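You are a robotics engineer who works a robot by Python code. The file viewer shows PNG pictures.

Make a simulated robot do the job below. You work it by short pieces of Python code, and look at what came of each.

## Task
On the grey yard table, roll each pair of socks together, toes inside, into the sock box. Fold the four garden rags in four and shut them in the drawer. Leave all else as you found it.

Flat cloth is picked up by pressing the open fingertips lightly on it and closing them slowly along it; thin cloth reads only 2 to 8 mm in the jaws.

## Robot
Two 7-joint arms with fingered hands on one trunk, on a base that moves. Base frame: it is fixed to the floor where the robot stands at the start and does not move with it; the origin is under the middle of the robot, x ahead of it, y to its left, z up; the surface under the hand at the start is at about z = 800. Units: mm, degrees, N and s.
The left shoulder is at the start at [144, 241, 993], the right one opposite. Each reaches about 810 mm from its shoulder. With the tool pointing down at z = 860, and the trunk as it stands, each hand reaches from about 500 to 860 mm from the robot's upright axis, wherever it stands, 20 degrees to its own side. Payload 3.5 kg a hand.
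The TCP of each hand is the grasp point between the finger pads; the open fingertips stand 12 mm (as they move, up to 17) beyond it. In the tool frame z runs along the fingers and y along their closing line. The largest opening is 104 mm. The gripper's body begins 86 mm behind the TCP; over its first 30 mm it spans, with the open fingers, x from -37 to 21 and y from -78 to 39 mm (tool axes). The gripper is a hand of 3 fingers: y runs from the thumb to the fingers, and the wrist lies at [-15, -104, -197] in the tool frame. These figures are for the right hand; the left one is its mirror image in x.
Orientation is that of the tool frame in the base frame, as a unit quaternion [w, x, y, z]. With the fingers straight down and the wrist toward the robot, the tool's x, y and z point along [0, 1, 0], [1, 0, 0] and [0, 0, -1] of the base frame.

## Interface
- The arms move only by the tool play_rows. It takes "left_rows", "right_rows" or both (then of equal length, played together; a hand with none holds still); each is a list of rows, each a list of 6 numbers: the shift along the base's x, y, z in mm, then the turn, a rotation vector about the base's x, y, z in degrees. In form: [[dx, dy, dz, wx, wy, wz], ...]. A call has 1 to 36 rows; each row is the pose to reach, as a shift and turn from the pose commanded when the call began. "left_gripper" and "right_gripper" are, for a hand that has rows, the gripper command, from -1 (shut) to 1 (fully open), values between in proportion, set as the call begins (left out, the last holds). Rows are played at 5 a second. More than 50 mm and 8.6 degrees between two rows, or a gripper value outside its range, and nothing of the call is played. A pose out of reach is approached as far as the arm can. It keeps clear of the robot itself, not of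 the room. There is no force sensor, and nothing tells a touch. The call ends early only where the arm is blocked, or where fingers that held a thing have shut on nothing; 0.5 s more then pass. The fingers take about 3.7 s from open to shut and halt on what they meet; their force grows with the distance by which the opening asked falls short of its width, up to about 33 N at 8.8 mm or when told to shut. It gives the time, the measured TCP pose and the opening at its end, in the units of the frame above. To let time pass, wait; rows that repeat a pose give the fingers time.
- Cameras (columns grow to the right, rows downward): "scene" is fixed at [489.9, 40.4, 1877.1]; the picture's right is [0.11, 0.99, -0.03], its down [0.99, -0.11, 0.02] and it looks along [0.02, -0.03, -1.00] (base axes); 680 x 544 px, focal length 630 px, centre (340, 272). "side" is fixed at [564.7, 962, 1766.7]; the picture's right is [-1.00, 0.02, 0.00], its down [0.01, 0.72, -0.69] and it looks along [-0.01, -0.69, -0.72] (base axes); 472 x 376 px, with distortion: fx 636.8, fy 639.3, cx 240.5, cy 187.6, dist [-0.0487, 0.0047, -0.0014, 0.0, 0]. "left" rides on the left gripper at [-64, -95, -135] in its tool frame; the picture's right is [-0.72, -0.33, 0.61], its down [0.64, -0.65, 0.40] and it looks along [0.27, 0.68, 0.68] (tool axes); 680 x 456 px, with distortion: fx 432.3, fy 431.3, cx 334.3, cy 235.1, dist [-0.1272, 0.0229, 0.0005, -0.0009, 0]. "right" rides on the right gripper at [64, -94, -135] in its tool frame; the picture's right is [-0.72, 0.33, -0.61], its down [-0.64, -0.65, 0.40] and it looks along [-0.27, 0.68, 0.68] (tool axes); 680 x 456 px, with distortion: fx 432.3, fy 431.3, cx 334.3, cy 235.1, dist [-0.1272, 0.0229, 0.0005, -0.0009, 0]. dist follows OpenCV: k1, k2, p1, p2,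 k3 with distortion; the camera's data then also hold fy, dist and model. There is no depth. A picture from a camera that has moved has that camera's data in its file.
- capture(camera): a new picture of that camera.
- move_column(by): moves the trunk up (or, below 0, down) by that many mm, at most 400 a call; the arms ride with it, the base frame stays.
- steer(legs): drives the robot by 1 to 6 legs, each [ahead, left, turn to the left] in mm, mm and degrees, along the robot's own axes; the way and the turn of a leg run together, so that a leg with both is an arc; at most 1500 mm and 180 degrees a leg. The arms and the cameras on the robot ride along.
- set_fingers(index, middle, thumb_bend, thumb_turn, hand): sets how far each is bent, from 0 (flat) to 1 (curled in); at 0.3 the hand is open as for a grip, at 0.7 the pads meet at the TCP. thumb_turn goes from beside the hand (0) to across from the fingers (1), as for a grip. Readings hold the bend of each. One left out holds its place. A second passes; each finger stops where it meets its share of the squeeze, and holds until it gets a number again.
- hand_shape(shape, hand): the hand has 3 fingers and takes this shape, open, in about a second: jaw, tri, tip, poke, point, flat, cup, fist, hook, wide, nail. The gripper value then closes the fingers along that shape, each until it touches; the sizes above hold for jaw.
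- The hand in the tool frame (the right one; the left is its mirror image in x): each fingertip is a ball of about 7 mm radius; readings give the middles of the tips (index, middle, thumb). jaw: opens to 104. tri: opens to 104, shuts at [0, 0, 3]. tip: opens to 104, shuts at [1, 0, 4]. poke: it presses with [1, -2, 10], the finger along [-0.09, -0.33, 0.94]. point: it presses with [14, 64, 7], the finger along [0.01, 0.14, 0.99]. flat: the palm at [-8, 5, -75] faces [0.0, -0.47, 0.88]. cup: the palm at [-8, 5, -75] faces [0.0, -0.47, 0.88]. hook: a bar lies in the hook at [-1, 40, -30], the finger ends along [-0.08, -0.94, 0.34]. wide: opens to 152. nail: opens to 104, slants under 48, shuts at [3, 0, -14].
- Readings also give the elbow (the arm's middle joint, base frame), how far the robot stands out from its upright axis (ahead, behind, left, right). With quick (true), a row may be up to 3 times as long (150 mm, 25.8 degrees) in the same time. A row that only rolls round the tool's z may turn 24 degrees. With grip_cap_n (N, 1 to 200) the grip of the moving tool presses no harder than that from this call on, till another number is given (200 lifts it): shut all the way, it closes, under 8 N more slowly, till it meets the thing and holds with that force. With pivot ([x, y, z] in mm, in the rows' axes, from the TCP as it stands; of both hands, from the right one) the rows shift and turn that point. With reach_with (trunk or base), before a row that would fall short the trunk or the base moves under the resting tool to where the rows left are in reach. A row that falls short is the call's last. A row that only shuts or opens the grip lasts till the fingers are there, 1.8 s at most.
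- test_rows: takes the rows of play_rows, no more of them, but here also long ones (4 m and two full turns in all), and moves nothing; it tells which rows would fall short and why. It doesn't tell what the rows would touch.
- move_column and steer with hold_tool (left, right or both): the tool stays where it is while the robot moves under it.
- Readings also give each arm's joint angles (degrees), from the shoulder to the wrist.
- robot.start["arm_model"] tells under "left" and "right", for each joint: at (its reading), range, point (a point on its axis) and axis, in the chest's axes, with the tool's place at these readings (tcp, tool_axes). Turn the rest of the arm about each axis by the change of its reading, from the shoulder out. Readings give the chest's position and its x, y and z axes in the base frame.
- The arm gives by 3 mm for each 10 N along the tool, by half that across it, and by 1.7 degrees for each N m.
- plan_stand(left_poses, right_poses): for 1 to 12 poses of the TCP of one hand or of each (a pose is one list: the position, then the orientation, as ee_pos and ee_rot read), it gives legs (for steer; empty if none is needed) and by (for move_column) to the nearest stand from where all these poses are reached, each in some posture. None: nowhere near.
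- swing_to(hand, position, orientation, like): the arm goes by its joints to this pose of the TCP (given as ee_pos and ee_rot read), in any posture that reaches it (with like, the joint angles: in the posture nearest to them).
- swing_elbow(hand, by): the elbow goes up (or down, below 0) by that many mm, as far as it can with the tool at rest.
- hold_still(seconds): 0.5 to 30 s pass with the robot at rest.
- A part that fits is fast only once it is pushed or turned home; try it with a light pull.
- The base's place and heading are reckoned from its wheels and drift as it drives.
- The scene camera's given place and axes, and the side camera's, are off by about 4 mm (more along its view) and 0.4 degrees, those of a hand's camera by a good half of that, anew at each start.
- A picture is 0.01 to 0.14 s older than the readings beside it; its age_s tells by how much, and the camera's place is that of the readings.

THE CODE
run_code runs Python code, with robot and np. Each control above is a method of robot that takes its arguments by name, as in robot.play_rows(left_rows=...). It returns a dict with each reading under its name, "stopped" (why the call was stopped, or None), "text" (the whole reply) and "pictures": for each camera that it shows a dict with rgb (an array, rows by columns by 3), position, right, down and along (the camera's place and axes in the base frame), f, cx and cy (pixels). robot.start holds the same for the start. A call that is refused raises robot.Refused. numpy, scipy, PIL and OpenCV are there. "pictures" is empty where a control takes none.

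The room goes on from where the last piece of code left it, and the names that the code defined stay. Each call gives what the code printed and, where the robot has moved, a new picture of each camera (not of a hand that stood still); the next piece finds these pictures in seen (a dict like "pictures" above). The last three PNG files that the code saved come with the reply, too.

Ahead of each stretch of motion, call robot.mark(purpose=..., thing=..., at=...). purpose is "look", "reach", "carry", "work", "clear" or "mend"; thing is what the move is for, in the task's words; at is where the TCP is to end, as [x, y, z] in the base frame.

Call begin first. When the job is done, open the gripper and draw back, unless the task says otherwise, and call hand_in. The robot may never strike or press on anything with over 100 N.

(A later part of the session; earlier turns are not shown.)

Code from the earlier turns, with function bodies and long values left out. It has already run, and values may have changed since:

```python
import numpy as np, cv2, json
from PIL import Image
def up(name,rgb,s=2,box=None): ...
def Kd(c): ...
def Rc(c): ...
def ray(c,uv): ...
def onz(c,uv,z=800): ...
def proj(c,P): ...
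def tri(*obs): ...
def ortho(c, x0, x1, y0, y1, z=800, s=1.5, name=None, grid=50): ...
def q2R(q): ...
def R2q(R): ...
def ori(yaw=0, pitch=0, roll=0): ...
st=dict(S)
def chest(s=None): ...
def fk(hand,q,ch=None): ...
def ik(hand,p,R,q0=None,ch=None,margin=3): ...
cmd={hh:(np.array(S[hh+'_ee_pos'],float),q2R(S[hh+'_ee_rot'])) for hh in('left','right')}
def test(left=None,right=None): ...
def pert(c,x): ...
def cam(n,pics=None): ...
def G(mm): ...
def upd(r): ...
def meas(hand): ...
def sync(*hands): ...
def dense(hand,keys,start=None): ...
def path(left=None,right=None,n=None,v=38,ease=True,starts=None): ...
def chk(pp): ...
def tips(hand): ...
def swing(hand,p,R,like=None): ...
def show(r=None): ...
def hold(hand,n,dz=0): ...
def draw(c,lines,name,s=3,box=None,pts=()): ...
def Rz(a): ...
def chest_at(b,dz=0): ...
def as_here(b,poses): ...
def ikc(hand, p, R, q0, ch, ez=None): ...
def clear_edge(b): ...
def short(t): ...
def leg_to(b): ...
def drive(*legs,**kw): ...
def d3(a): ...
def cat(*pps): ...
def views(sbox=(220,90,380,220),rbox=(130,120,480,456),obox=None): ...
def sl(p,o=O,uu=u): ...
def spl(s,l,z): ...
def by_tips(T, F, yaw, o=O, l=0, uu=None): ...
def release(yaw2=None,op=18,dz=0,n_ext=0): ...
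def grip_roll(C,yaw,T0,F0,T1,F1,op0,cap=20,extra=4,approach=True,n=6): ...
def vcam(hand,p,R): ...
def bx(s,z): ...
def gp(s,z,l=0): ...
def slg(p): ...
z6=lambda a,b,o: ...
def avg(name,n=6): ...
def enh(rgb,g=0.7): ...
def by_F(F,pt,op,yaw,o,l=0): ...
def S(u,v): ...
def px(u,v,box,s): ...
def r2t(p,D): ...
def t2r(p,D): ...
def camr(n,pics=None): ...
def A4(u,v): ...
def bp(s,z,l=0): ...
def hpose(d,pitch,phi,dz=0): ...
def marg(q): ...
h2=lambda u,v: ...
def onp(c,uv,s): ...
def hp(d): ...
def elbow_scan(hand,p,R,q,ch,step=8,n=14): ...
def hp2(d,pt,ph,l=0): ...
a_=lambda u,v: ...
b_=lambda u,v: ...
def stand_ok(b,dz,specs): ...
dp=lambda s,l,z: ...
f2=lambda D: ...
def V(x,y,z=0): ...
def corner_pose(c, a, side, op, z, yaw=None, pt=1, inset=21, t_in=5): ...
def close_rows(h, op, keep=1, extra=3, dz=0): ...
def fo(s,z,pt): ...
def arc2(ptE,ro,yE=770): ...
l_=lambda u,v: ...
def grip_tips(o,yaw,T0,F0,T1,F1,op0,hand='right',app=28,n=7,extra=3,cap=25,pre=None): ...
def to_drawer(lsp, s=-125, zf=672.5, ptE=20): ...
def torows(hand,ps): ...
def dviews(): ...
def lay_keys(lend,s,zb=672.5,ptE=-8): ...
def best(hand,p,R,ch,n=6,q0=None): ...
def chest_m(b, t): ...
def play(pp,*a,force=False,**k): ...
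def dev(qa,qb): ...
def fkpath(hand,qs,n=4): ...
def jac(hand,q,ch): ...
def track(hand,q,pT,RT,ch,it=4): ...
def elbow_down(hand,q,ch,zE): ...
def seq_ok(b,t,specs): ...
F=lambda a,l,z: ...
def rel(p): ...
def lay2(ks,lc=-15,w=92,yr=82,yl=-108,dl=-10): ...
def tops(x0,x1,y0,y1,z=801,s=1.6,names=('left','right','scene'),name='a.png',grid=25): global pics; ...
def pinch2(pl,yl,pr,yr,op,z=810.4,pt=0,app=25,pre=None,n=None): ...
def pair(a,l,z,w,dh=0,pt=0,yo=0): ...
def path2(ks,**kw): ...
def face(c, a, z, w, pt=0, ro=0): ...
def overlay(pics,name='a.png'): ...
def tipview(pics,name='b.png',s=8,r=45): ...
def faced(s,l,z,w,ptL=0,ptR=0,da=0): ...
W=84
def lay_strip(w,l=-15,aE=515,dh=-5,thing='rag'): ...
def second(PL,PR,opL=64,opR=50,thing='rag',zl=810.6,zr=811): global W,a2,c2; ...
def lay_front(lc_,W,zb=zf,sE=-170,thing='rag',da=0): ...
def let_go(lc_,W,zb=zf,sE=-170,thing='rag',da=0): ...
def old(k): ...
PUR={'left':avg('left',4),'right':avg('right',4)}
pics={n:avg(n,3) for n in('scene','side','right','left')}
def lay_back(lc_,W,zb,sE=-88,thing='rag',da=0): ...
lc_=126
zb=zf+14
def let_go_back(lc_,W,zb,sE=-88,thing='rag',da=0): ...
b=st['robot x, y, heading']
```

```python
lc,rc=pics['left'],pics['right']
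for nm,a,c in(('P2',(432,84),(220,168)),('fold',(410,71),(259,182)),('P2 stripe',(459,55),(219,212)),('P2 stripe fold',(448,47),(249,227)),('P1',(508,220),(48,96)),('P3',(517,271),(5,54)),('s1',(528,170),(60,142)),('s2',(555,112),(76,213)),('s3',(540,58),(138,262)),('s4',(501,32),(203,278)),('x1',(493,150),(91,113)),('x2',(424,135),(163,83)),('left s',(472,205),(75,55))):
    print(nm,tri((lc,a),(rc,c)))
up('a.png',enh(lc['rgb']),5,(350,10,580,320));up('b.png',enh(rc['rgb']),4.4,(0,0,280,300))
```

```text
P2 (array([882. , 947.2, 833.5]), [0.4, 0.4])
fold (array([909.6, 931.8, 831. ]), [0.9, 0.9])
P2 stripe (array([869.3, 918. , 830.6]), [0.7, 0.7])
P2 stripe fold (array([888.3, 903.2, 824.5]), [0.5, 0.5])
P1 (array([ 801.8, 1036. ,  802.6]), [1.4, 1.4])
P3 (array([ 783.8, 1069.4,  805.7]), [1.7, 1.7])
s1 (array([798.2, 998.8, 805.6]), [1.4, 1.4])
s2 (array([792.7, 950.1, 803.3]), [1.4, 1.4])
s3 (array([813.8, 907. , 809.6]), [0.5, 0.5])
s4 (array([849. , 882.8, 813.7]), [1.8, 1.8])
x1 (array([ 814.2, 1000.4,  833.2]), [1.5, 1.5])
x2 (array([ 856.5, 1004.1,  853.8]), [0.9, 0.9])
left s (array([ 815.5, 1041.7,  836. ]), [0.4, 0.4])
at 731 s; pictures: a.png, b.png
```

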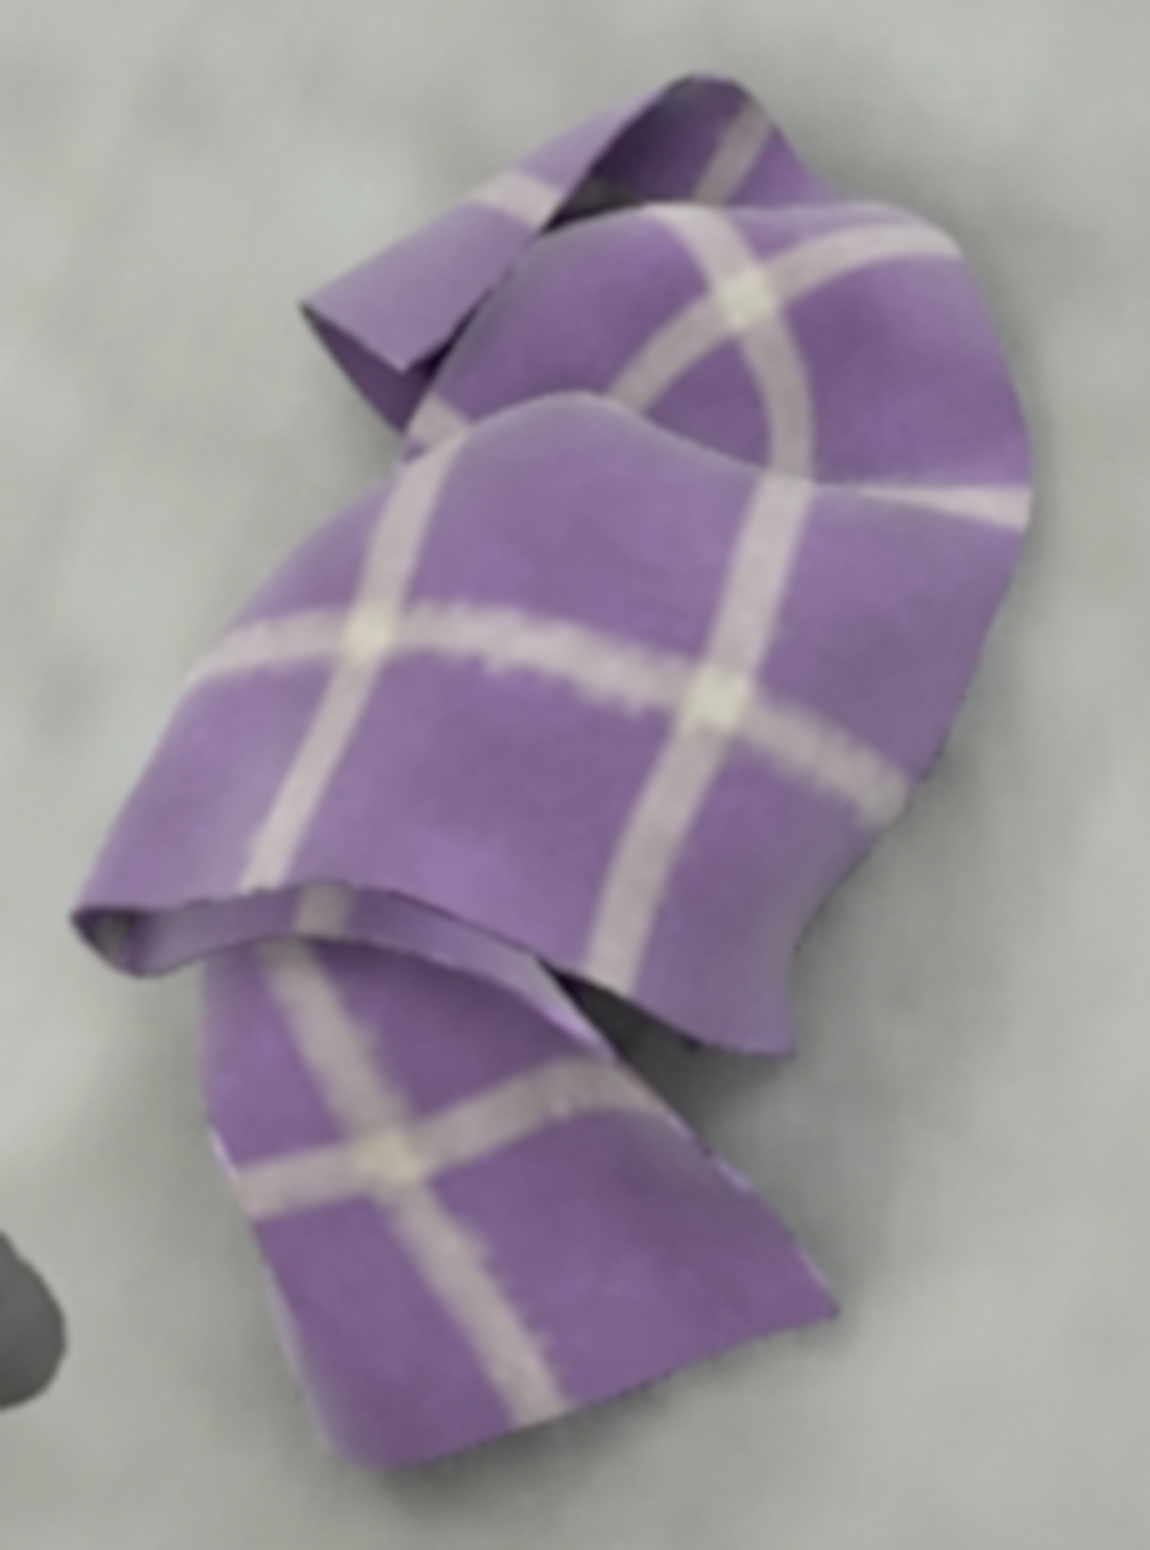

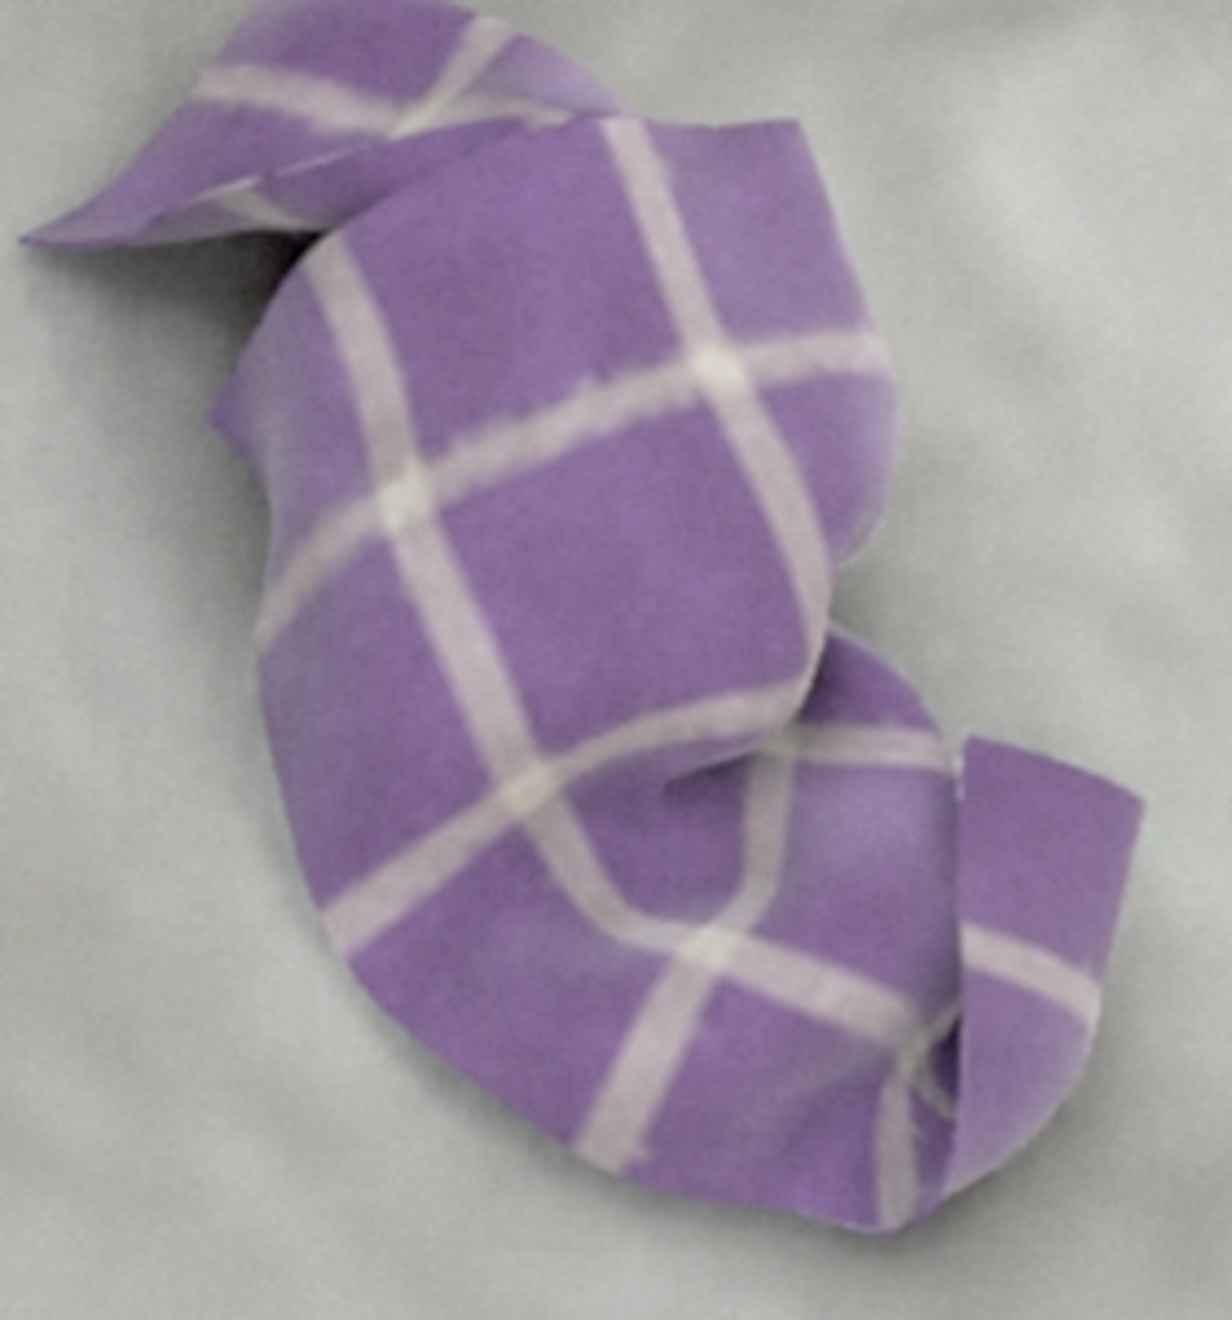

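```python
o=V(800,1020);yaw=-4
robot.mark(purpose='reach',thing='purple rag',at=[809.,1020.,812.])
ok=grip_tips(o,yaw,(-34,807.8),(17,808.3),(1,807.8),(16,808.3),36,hand='left',app=50,n=10,pre=[(V(790,1060,900),ori(-15,0))])
p,R=cmd['left']
if ok: r=play(path(left=[(p+V(-12,0,45),R)],n=4))
up('b.png',enh(avg('right',2)['rgb']),3,(0,0,340,300));up('c.png',enh(avg('left',2)['rgb']),1.8)
```

```text
set [[15.6, -7.3, 807.9], [16.0, 9.9, 808.9], [-34.2, -1.4, 810.0]] [-0.2 -0.8  0.9]
shut [[-6.9, 2.7, 3.8], [10.3, -0.3, 2.4], [-0.1, -0.7, 2.4]] 0.0 [ 0.1 -0.6  0.6]
t=737.1 stop=None base=[113.5, 990.4, -5.6] chest=[197.0, 981.4, 1100.4]
 left p=[ 796.6 1019.3  856.8] err=[ 0.2 -0.1  0.3] aerr=0.2 open=0.0 q=[109, 20, -108, 79, 60, -59, 74] elb=[537.0, 1270.0, 1116.0]
 right p=[829.8 834.4 935.2] err=[-0.2 -0.6  0.2] aerr=0.2 open=26.6 q=[101, 6, -66, 34, 74, -70, -10] elb=[495.0, 707.0, 1096.0]
at 737 s; pictures: scene, left, side, b.png, c.png
```

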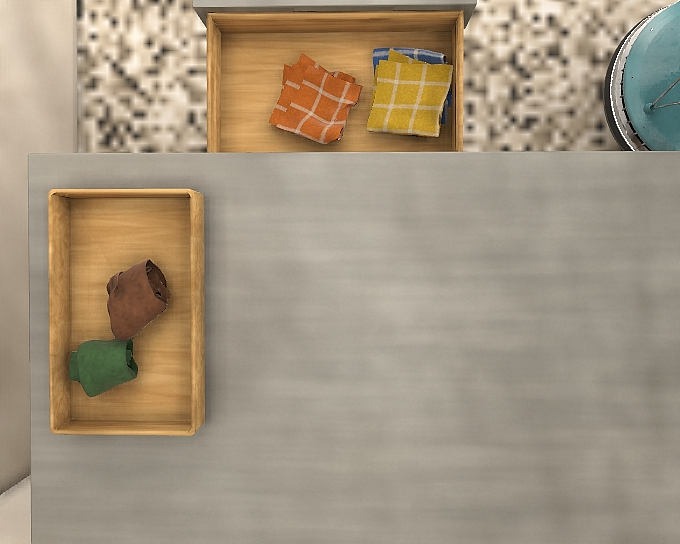

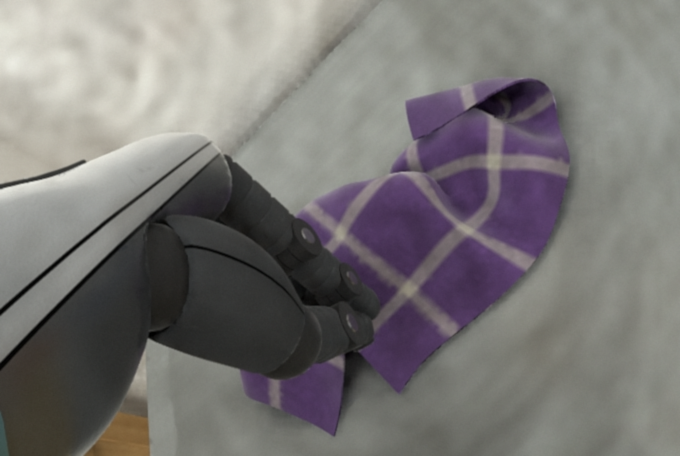

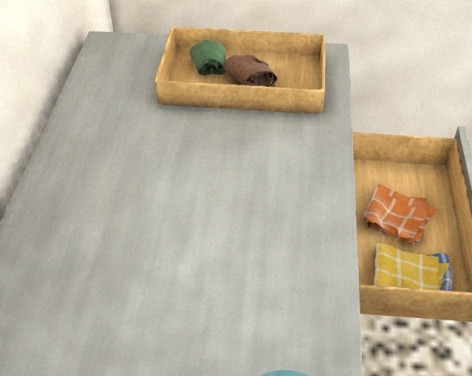

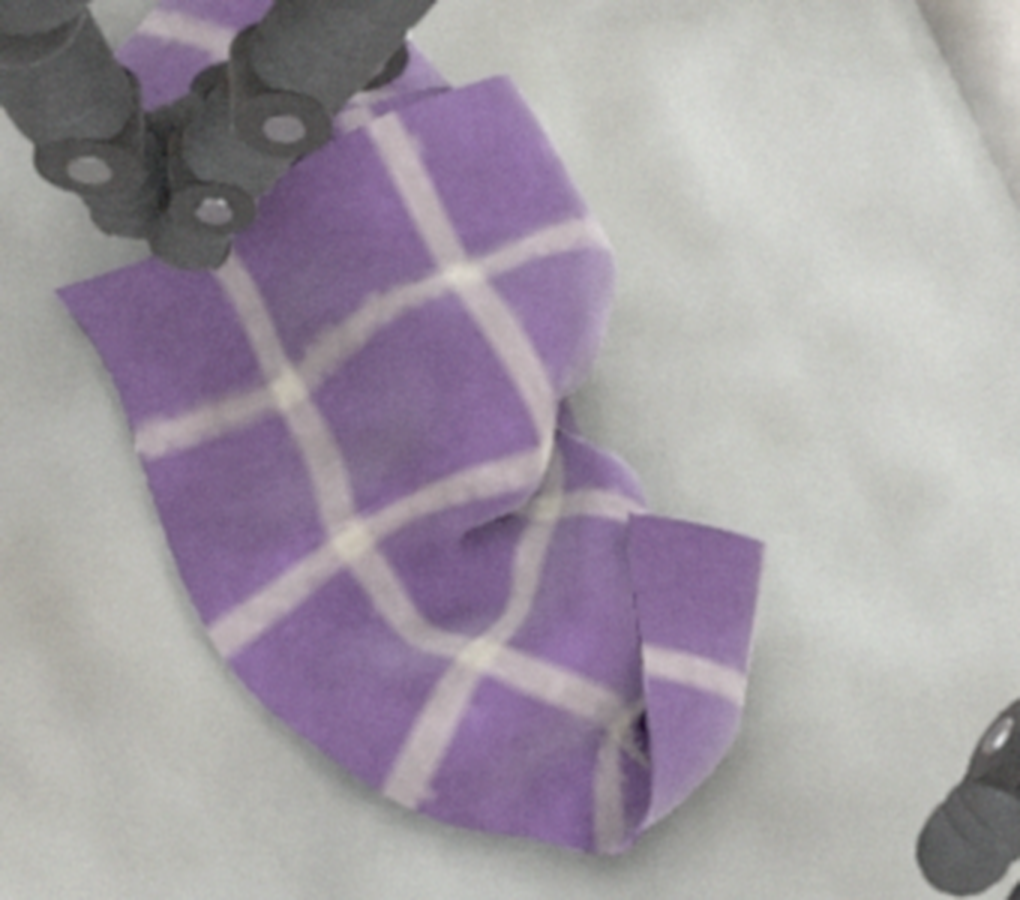

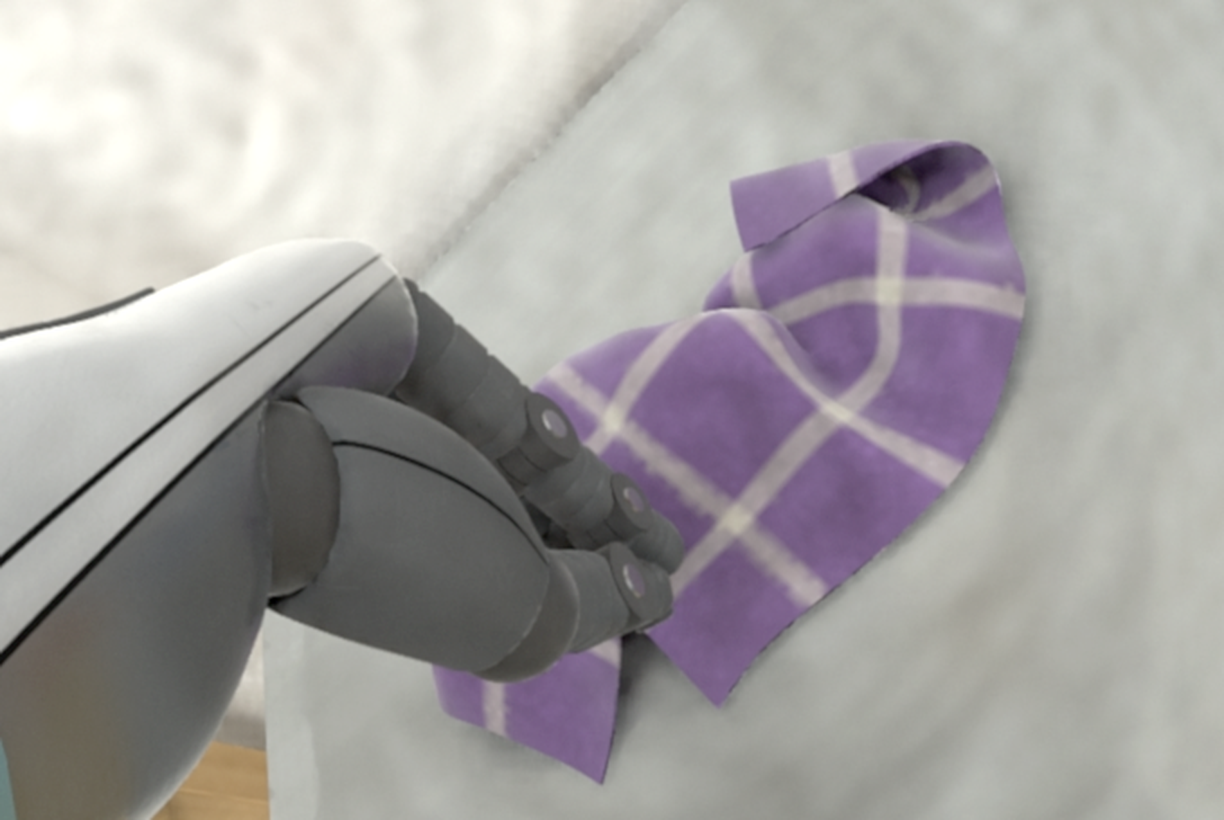

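```python
import inspect
from PIL import Image
pics={n:avg(n,4) for n in('left','right','side','scene')}
Image.fromarray(pics['left']['rgb']).resize((1020,684),Image.LANCZOS).save('a.png')
Image.fromarray(pics['right']['rgb']).resize((1020,684),Image.LANCZOS).save('b.png')
Image.fromarray(pics['side']['rgb']).resize((944,752),Image.LANCZOS).save('c.png')
```

```text
at 737 s; pictures: a.png, b.png, c.png
```

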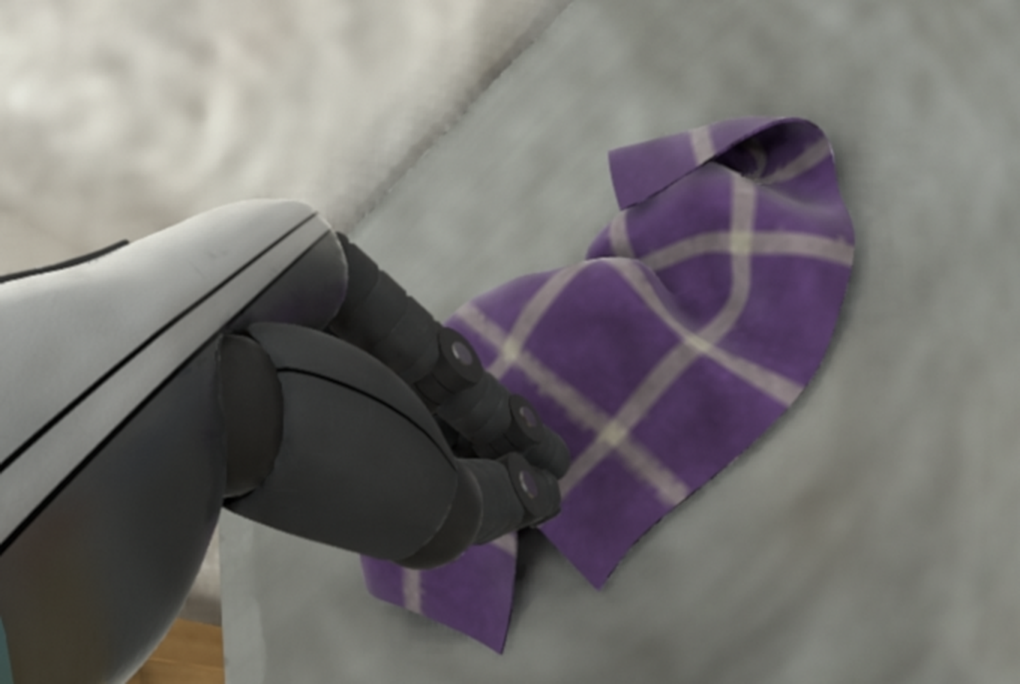

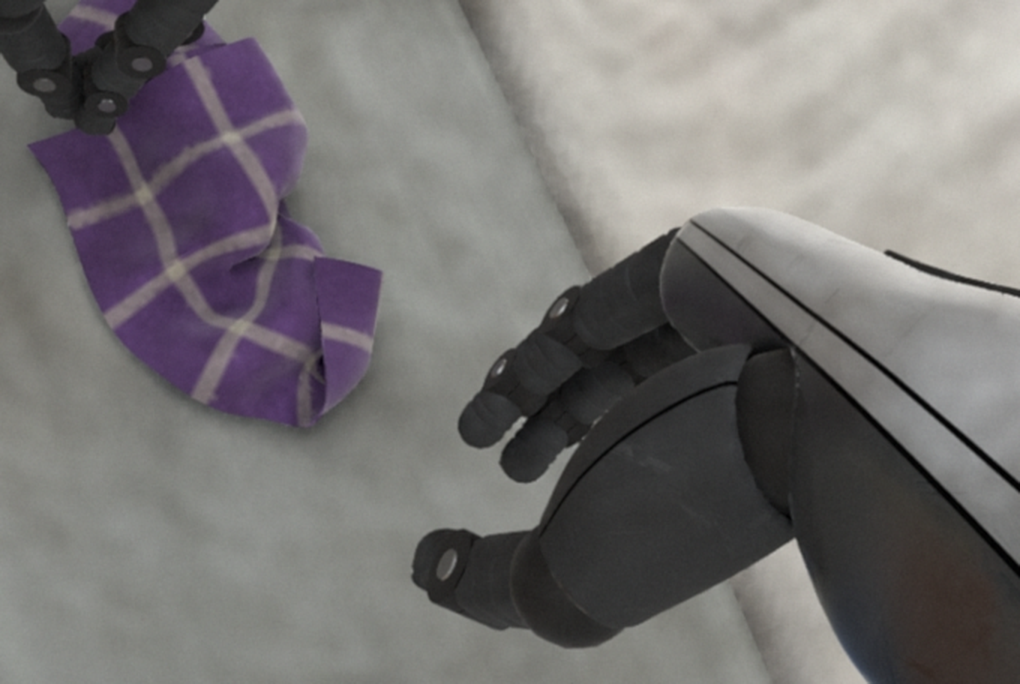

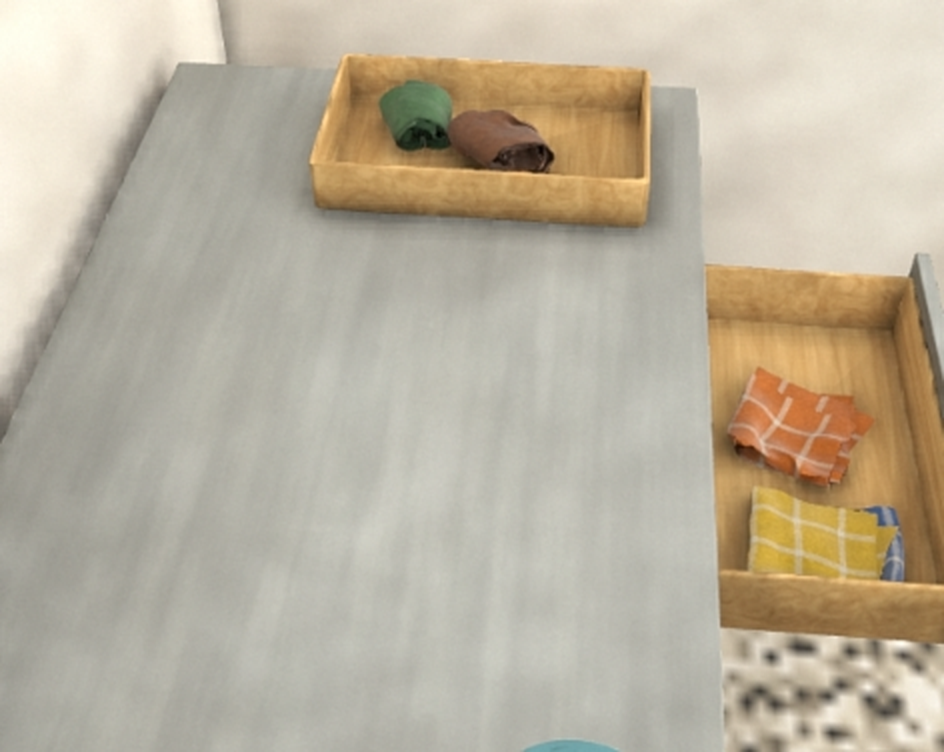

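```python
cL,cR=camr('left',pics),camr('right',pics)
def T2(a,b_,s=1.5): return tri((cL,((a[0]+.5)/s-.5,(a[1]+.5)/s-.5)),(cR,((b_[0]+.5)/s-.5,(b_[1]+.5)/s-.5)))
for nm,a,b_ in[('P1',(601,590),(28,146)),('s1 end',(682,498),(68,221)),('x11',(613,434),(147,194)),('s2 end',(797,398),(110,323)),('x21',(698,344),(177,269)),('x31',(741,243),(241,326)),('s3 end',(852,253),(199,398)),('x12',(512,351),(231,138)),('P2',(609,151),(383,271)),('P2b',(620,209),(316,256))]:
    print(nm,T2(a,b_))
print(onz(cL,(503/1.5,654/1.5),806))
tops(720,970,880,1160,z=808,s=2.2,names=('left','right'))
```

```text
P1 (array([ 781.8, 1033.8,  807. ]), [0.8, 0.8])
s1 end (array([787.3, 995.4, 808.1]), [1.2, 1.2])
x11 (array([ 821.8, 1001.6,  809.7]), [0.7, 0.7])
s2 end (array([790.5, 949.7, 801.9]), [1.3, 1.3])
x21 (array([819.2, 960.1, 817.9]), [0.9, 0.9])
x31 (array([834.1, 927.6, 821.7]), [1.0, 1.0])
s3 end (array([810.5, 906.4, 809.1]), [1.3, 1.3])
x12 (array([ 855.2, 1007.4,  839.1]), [0.6, 0.6])
P2 (array([904.2, 932.2, 833.8]), [0.6, 0.6])
P2b (array([873.7, 946.3, 834.5]), [0.8, 0.8])
[ 786.87180298 1077.18804175  806.        ]
at 737 s; pictures: a.png
```

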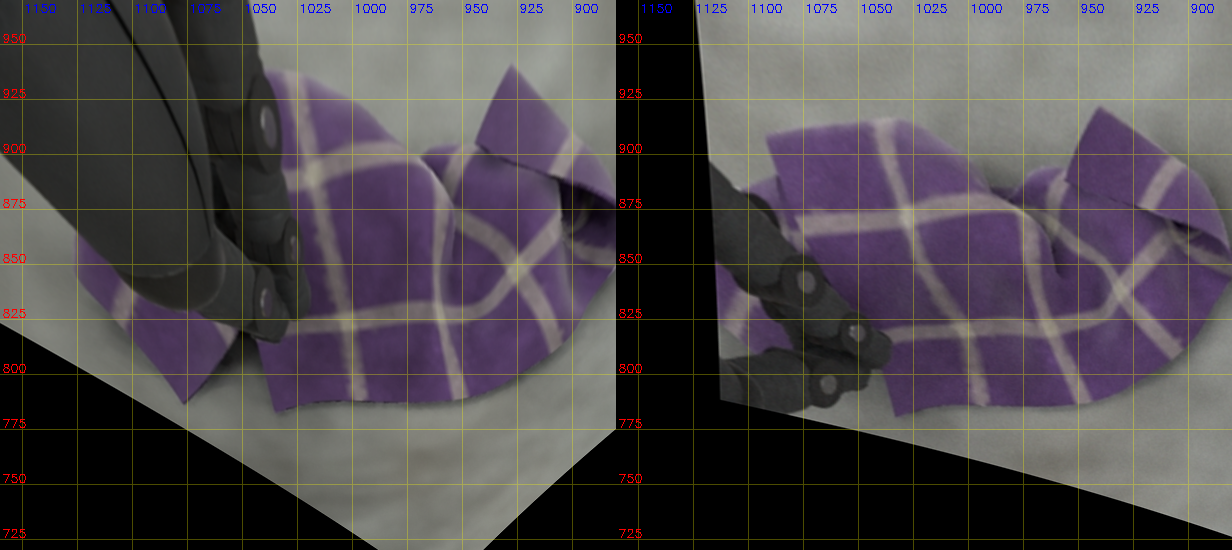

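```python
b=st['robot x, y, heading'];h=b[2]
op=38;yw=-84
Tt=V(801,1029.5);P=Tt+d3(yw)*(op+15)/2
pp=path(left=[(V(799,1014,858),ori(-45)),(V(P[0],P[1],840),ori(yw+4)),(V(P[0],P[1],810.4),ori(yw))],v=28)
print(P,len(pp['left']),chk(pp))
robot.mark(purpose='reach',thing='purple garden rag',at=[float(P[0]),float(P[1]),810.4])
r=play(pp,lg=op,quiet=True)
print((meas('left')[0]-cmd['left'][0]).round(1),tips('left').round(1),st['left_opening'])
```

```text
left hand would fall short: row 17 (row 17: the arm is stretched; short by 7.0 mm and 1.0 degrees; the last pose is in reach with the trunk moved by -100.0 mm; with reach_with the robot looks for a place from which the rows are in reach)
left fingertips at the last pose, as now bent (base frame): [[798.0, 999.0, 807.0], [815.0, 1002.0, 808.0], [804.0, 1009.0, 809.0]]
[ 803.77000428 1003.14516977    0.        ] 17 False
left hand would fall short: row 17 (row 17: the arm is stretched; short by 7.0 mm and 1.0 degrees; the last pose is in reach with the trunk moved by -100.0 mm; with reach_with the robot looks for a place from which the rows are in reach)
left fingertips at the last pose, as now bent (base frame): [[798.0, 999.0, 807.0], [815.0, 1002.0, 808.0], [804.0, 1009.0, 809.0]]
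Traceback (most recent call last):
  File "code247", line 7, in <module>
    r=play(pp,lg=op,quiet=True)
  File "code176", line 4, in play
    if not force and not chk(pp): raise RuntimeError('not played')
                                  ^^^^^^^^^^^^^^^^^^^^^^^^^^^^^^^^
RuntimeError: not played
at 737 s; pictures: scene, side
```

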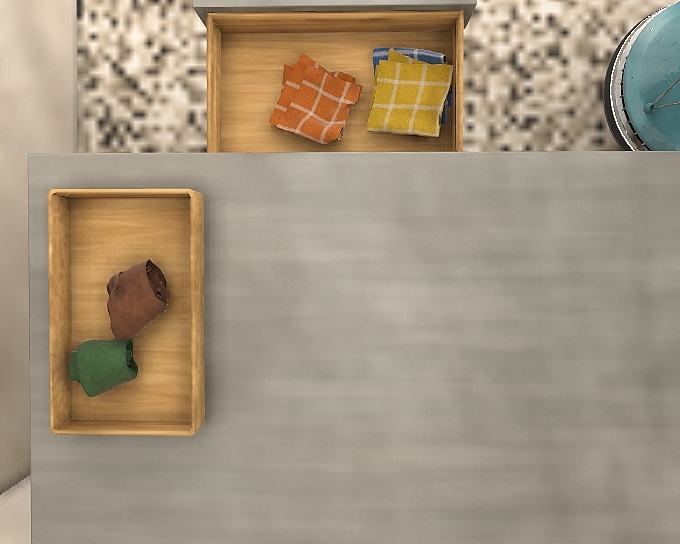

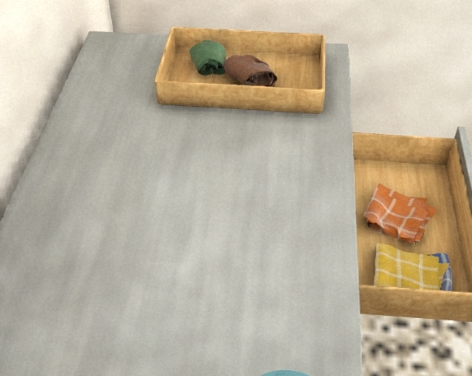

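```python
op=38;yw=-80;ro=4
Tt=V(799.5,1029.5);P=Tt+d3(yw)*(op+15)/2
pp=path(left=[(V(799,1014,858),ori(-42,0,2)),(V(P[0],P[1],840),ori(yw+4,0,ro)),(V(P[0],P[1],810.4),ori(yw,0,ro))],v=28)
print(P,len(pp['left']))
robot.mark(purpose='reach',thing='purple garden rag',at=[float(P[0]),float(P[1]),810.4])
r=play(pp,lg=op,quiet=True)
print((meas('left')[0]-cmd['left'][0]).round(1),tips('left').round(1),st['left_opening'])
```

```text
[ 804.10167671 1003.40259455    0.        ] 16
[-0.1 -1.1  2.6] [[ 803.   976.5  808.7]
 [ 819.9  978.8  809.9]
 [ 799.6 1028.9  809.4]] 36.4
at 741 s; pictures: scene, left, side
```

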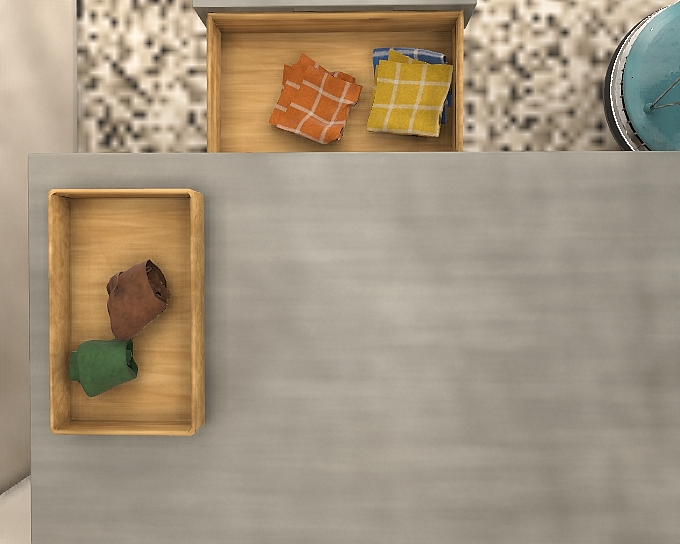

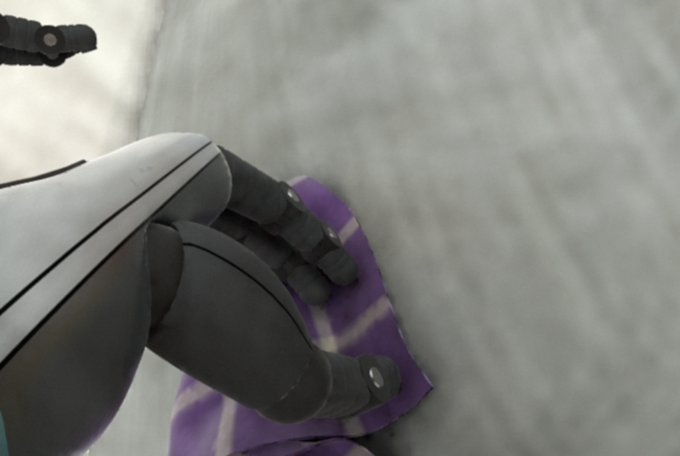

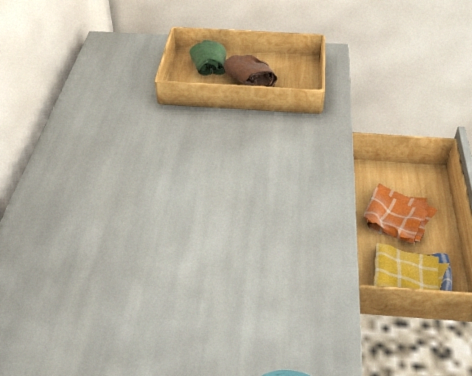

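```python
r=play({'left':hold('left',10)},lg=0,grip_cap_n=25,quiet=True)
print(st['left_opening'],np.round(st['left_fingertips'],1).tolist(),(meas('left')[0]-cmd['left'][0]).round(1))
pics={n:avg(n,3) for n in('left','right')}
up('a.png',pics['right']['rgb'],1.5)
```

```text
0.0 [[-7.5, 2.7, 4.3], [10.2, 5.5, 3.9], [-0.5, -10.0, 4.5]] [ 0.5 -1.   2.8]
at 745 s; pictures: scene, left, side, a.png
```

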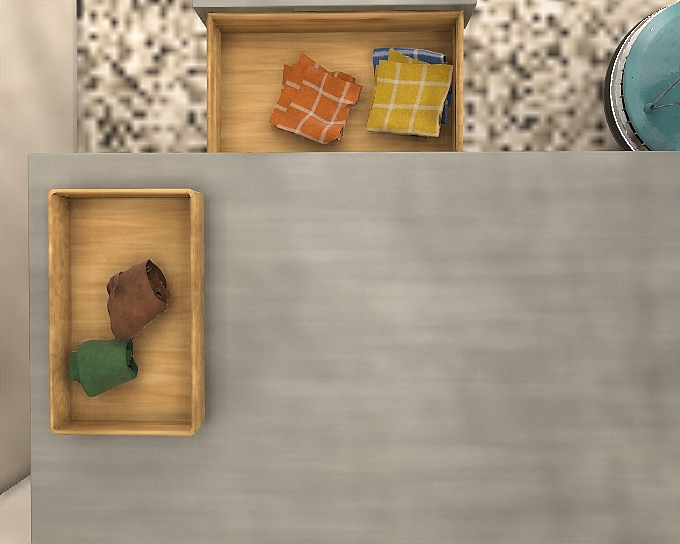

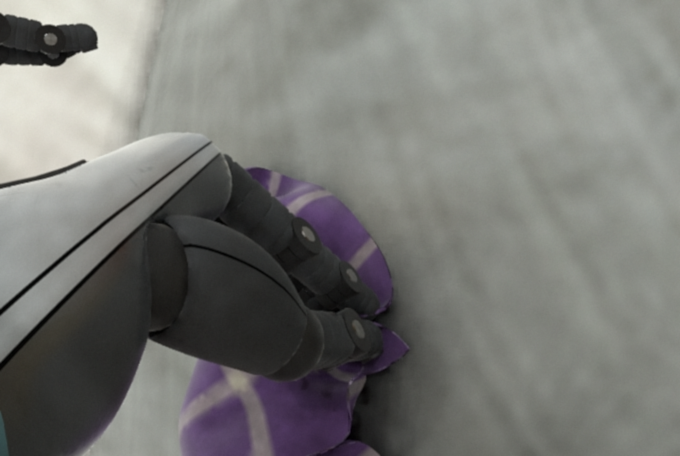

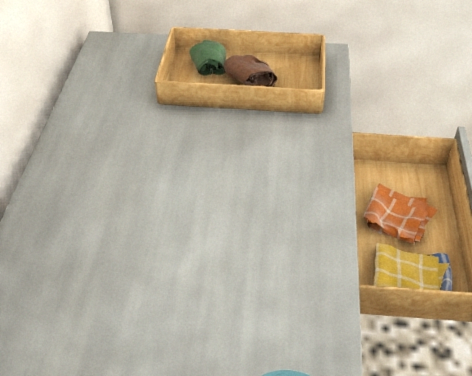

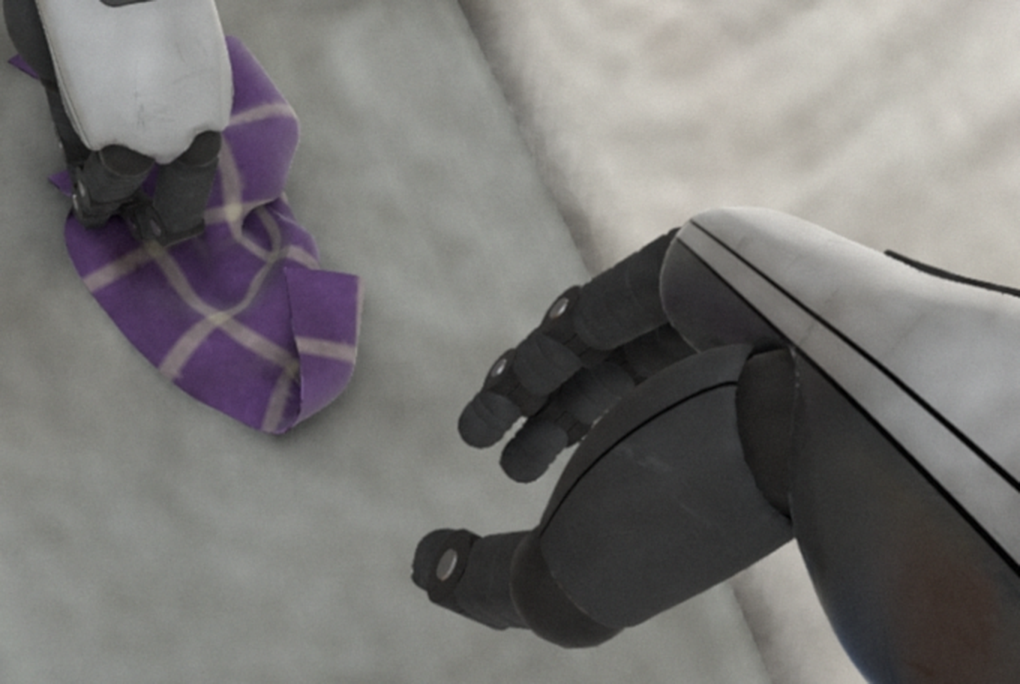

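```python
L=[(V(798,1006,850),ori(-80,0,4)),(V(745,1015,960),ori(-88,0,2)),(V(680,1020,1075),ori(-95))]
R=[(V(800,822,945),ori(34,-4)),(V(735,795,960),ori(47,-2)),(V(660,780,975),ori(62))]
pp=path(left=L,right=R,v=26)
print(len(pp['left']))
robot.mark(purpose='work',thing='purple garden rag',at=[680,1020,1075])
r=play(pp,rg=38,quiet=True)
print(st['left_opening'],np.round(st['left_fingertips'],1).tolist())
```

```text
14
0.0 [[-7.5, 2.7, 4.3], [10.2, 5.5, 3.9], [-0.5, -10.0, 4.5]]
at 748 s; pictures: scene, right, left, side
```

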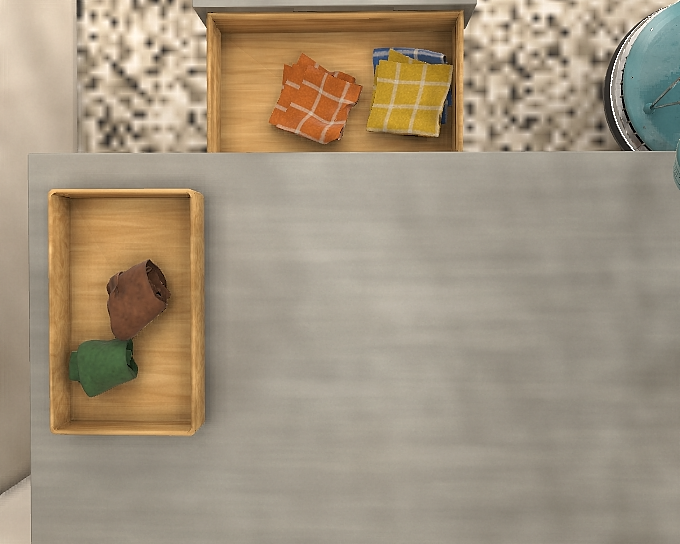

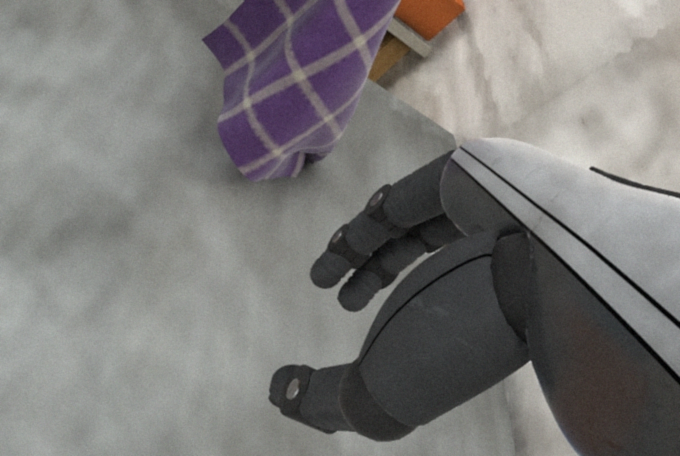

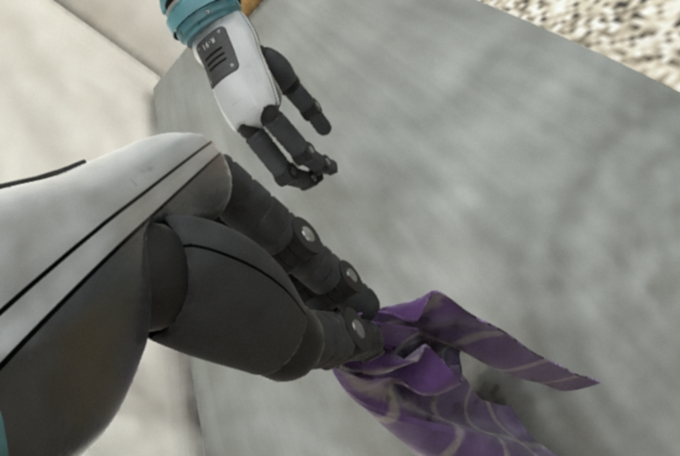

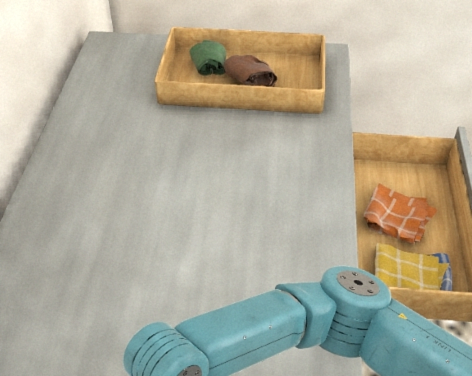

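```python
pics={n:avg(n,4) for n in('left','right')}
cL,cR=camr('left',pics),camr('right',pics)
up('a.png',enh(pics['left']['rgb']),3,(320,250,680,456));up('b.png',enh(pics['right']['rgb']),3,(150,0,450,210))
print(tri((cL,(599,382)),(cR,(202,39))))
print(onz(cR,(255,181),803),onz(cR,(310,165),803))
```

```text
(array([ 626.1, 1053.3,  864.2]), [0.7, 0.7])
[716.46753499 973.52045516 803.        ] [ 783.09973935 1021.58330241  803.        ]
at 754 s; pictures: a.png, b.png
```

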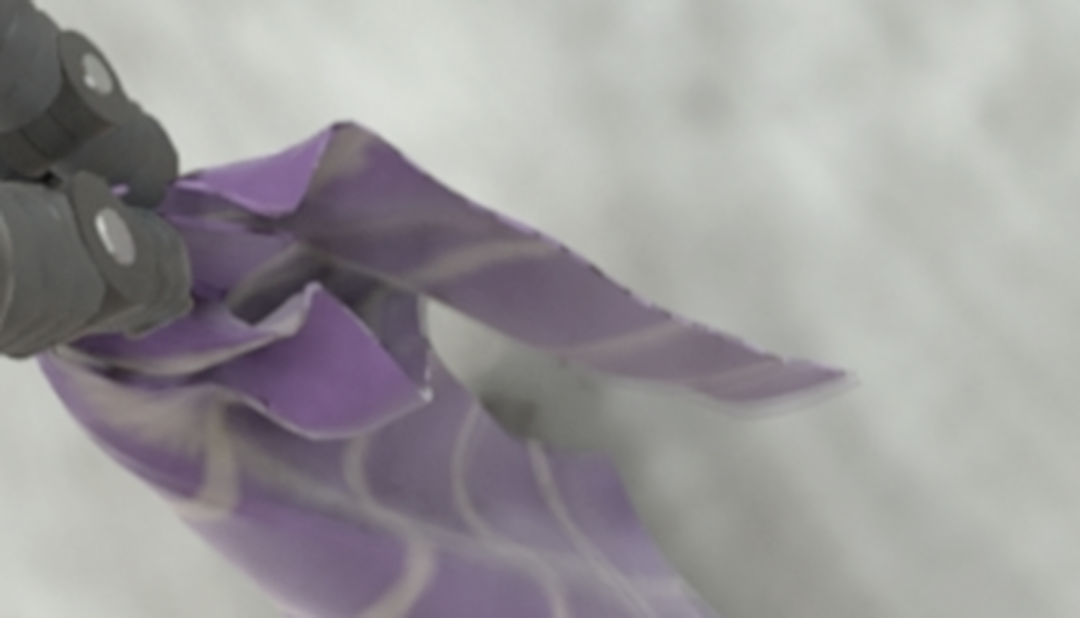

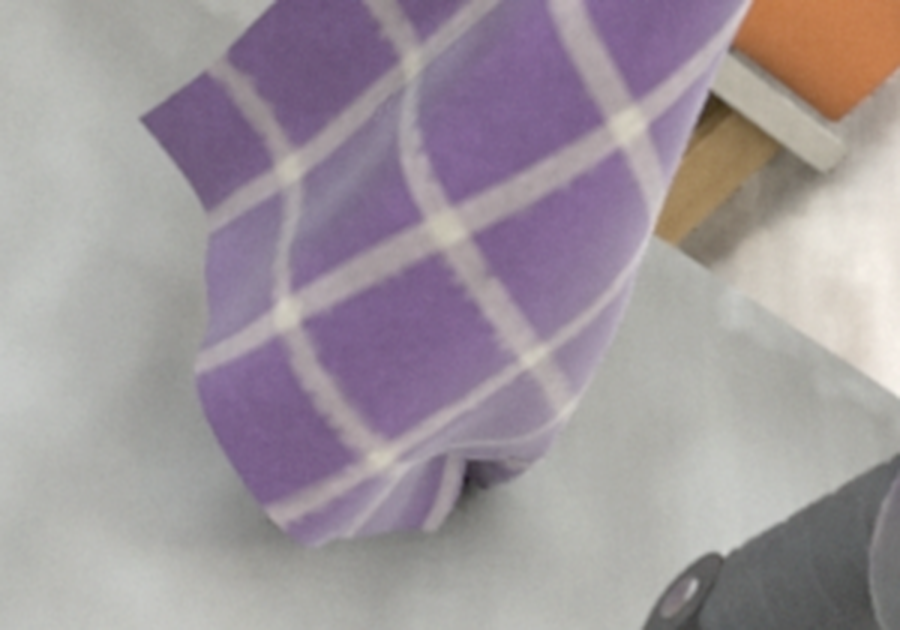

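```python
for nm,a,b_ in[('s5',(583,371),(221.7,23.3)),('t1',(568,387),(220,75)),('t2',(507,369),(216,122.7))]:
    print(nm,tri((cL,a),(cR,b_)))
print(st['left_joint angles'],st['right_joint angles'])
L=[(V(720,1035,1125),ori(-50)),(V(770,1050,1160),ori(0))]
R=[(V(660,815,975),ori(20,0,30)),(V(670,865,975),ori(-25,0,70))]
pp=path(left=L,right=R,v=26);print(len(pp['left']),chk(pp))
```

```text
s5 (array([ 630.2, 1046.9,  892.5]), [0.8, 0.8])
t1 (array([ 648.9, 1038.6,  848.8]), [2.7, 2.7])
t2 (array([667.7, 995.9, 833.7]), [8.2, 8.2])
[118.0, 27.4, -80.2, 70.5, 122.5, -82.4, -41.1] [91.0, 42.2, -57.6, 93.4, 93.8, -79.4, -18.9]
24 True
at 754 s; pictures: scene, side
```

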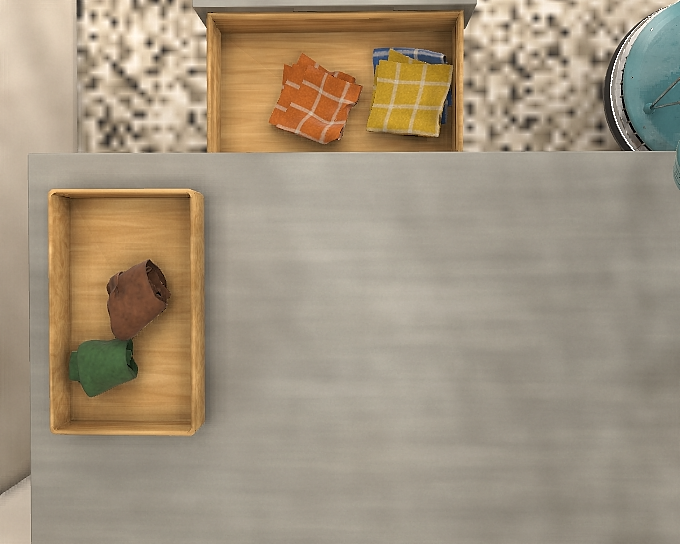

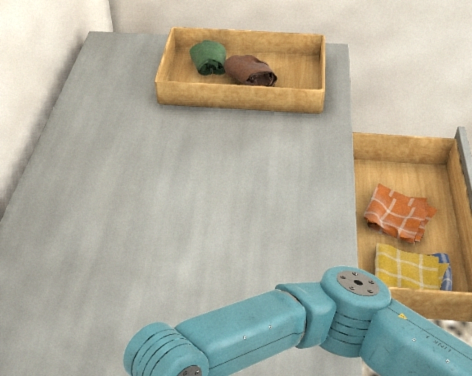

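```python
L=[(V(720,1035,1125),ori(-50)),(V(770,1050,1160),ori(-5))]
R=[(V(660,815,975),ori(20,0,32)),(V(665,865,970),ori(-28,0,76))]
pp=path(left=L,right=R,v=26);print(len(pp['left']))
robot.mark(purpose='reach',thing='purple garden rag',at=[665,865,970])
r=play(pp,rg=56,quiet=True)
print(st['left_opening'],np.round(st['left_fingertips'],1).tolist(),st['left_joint angles'],st['right_joint angles'])
```

```text
25
0.0 [[-7.5, 2.7, 4.3], [9.6, 6.1, 4.0], [0.9, -9.6, 4.2]] [139.1, 19.1, -99.9, 64.4, 93.5, -80.3, 45.4] [41.8, 40.0, -37.8, 129.1, 14.6, -47.9, 118.3]
at 760 s; pictures: scene, right, left, side
```

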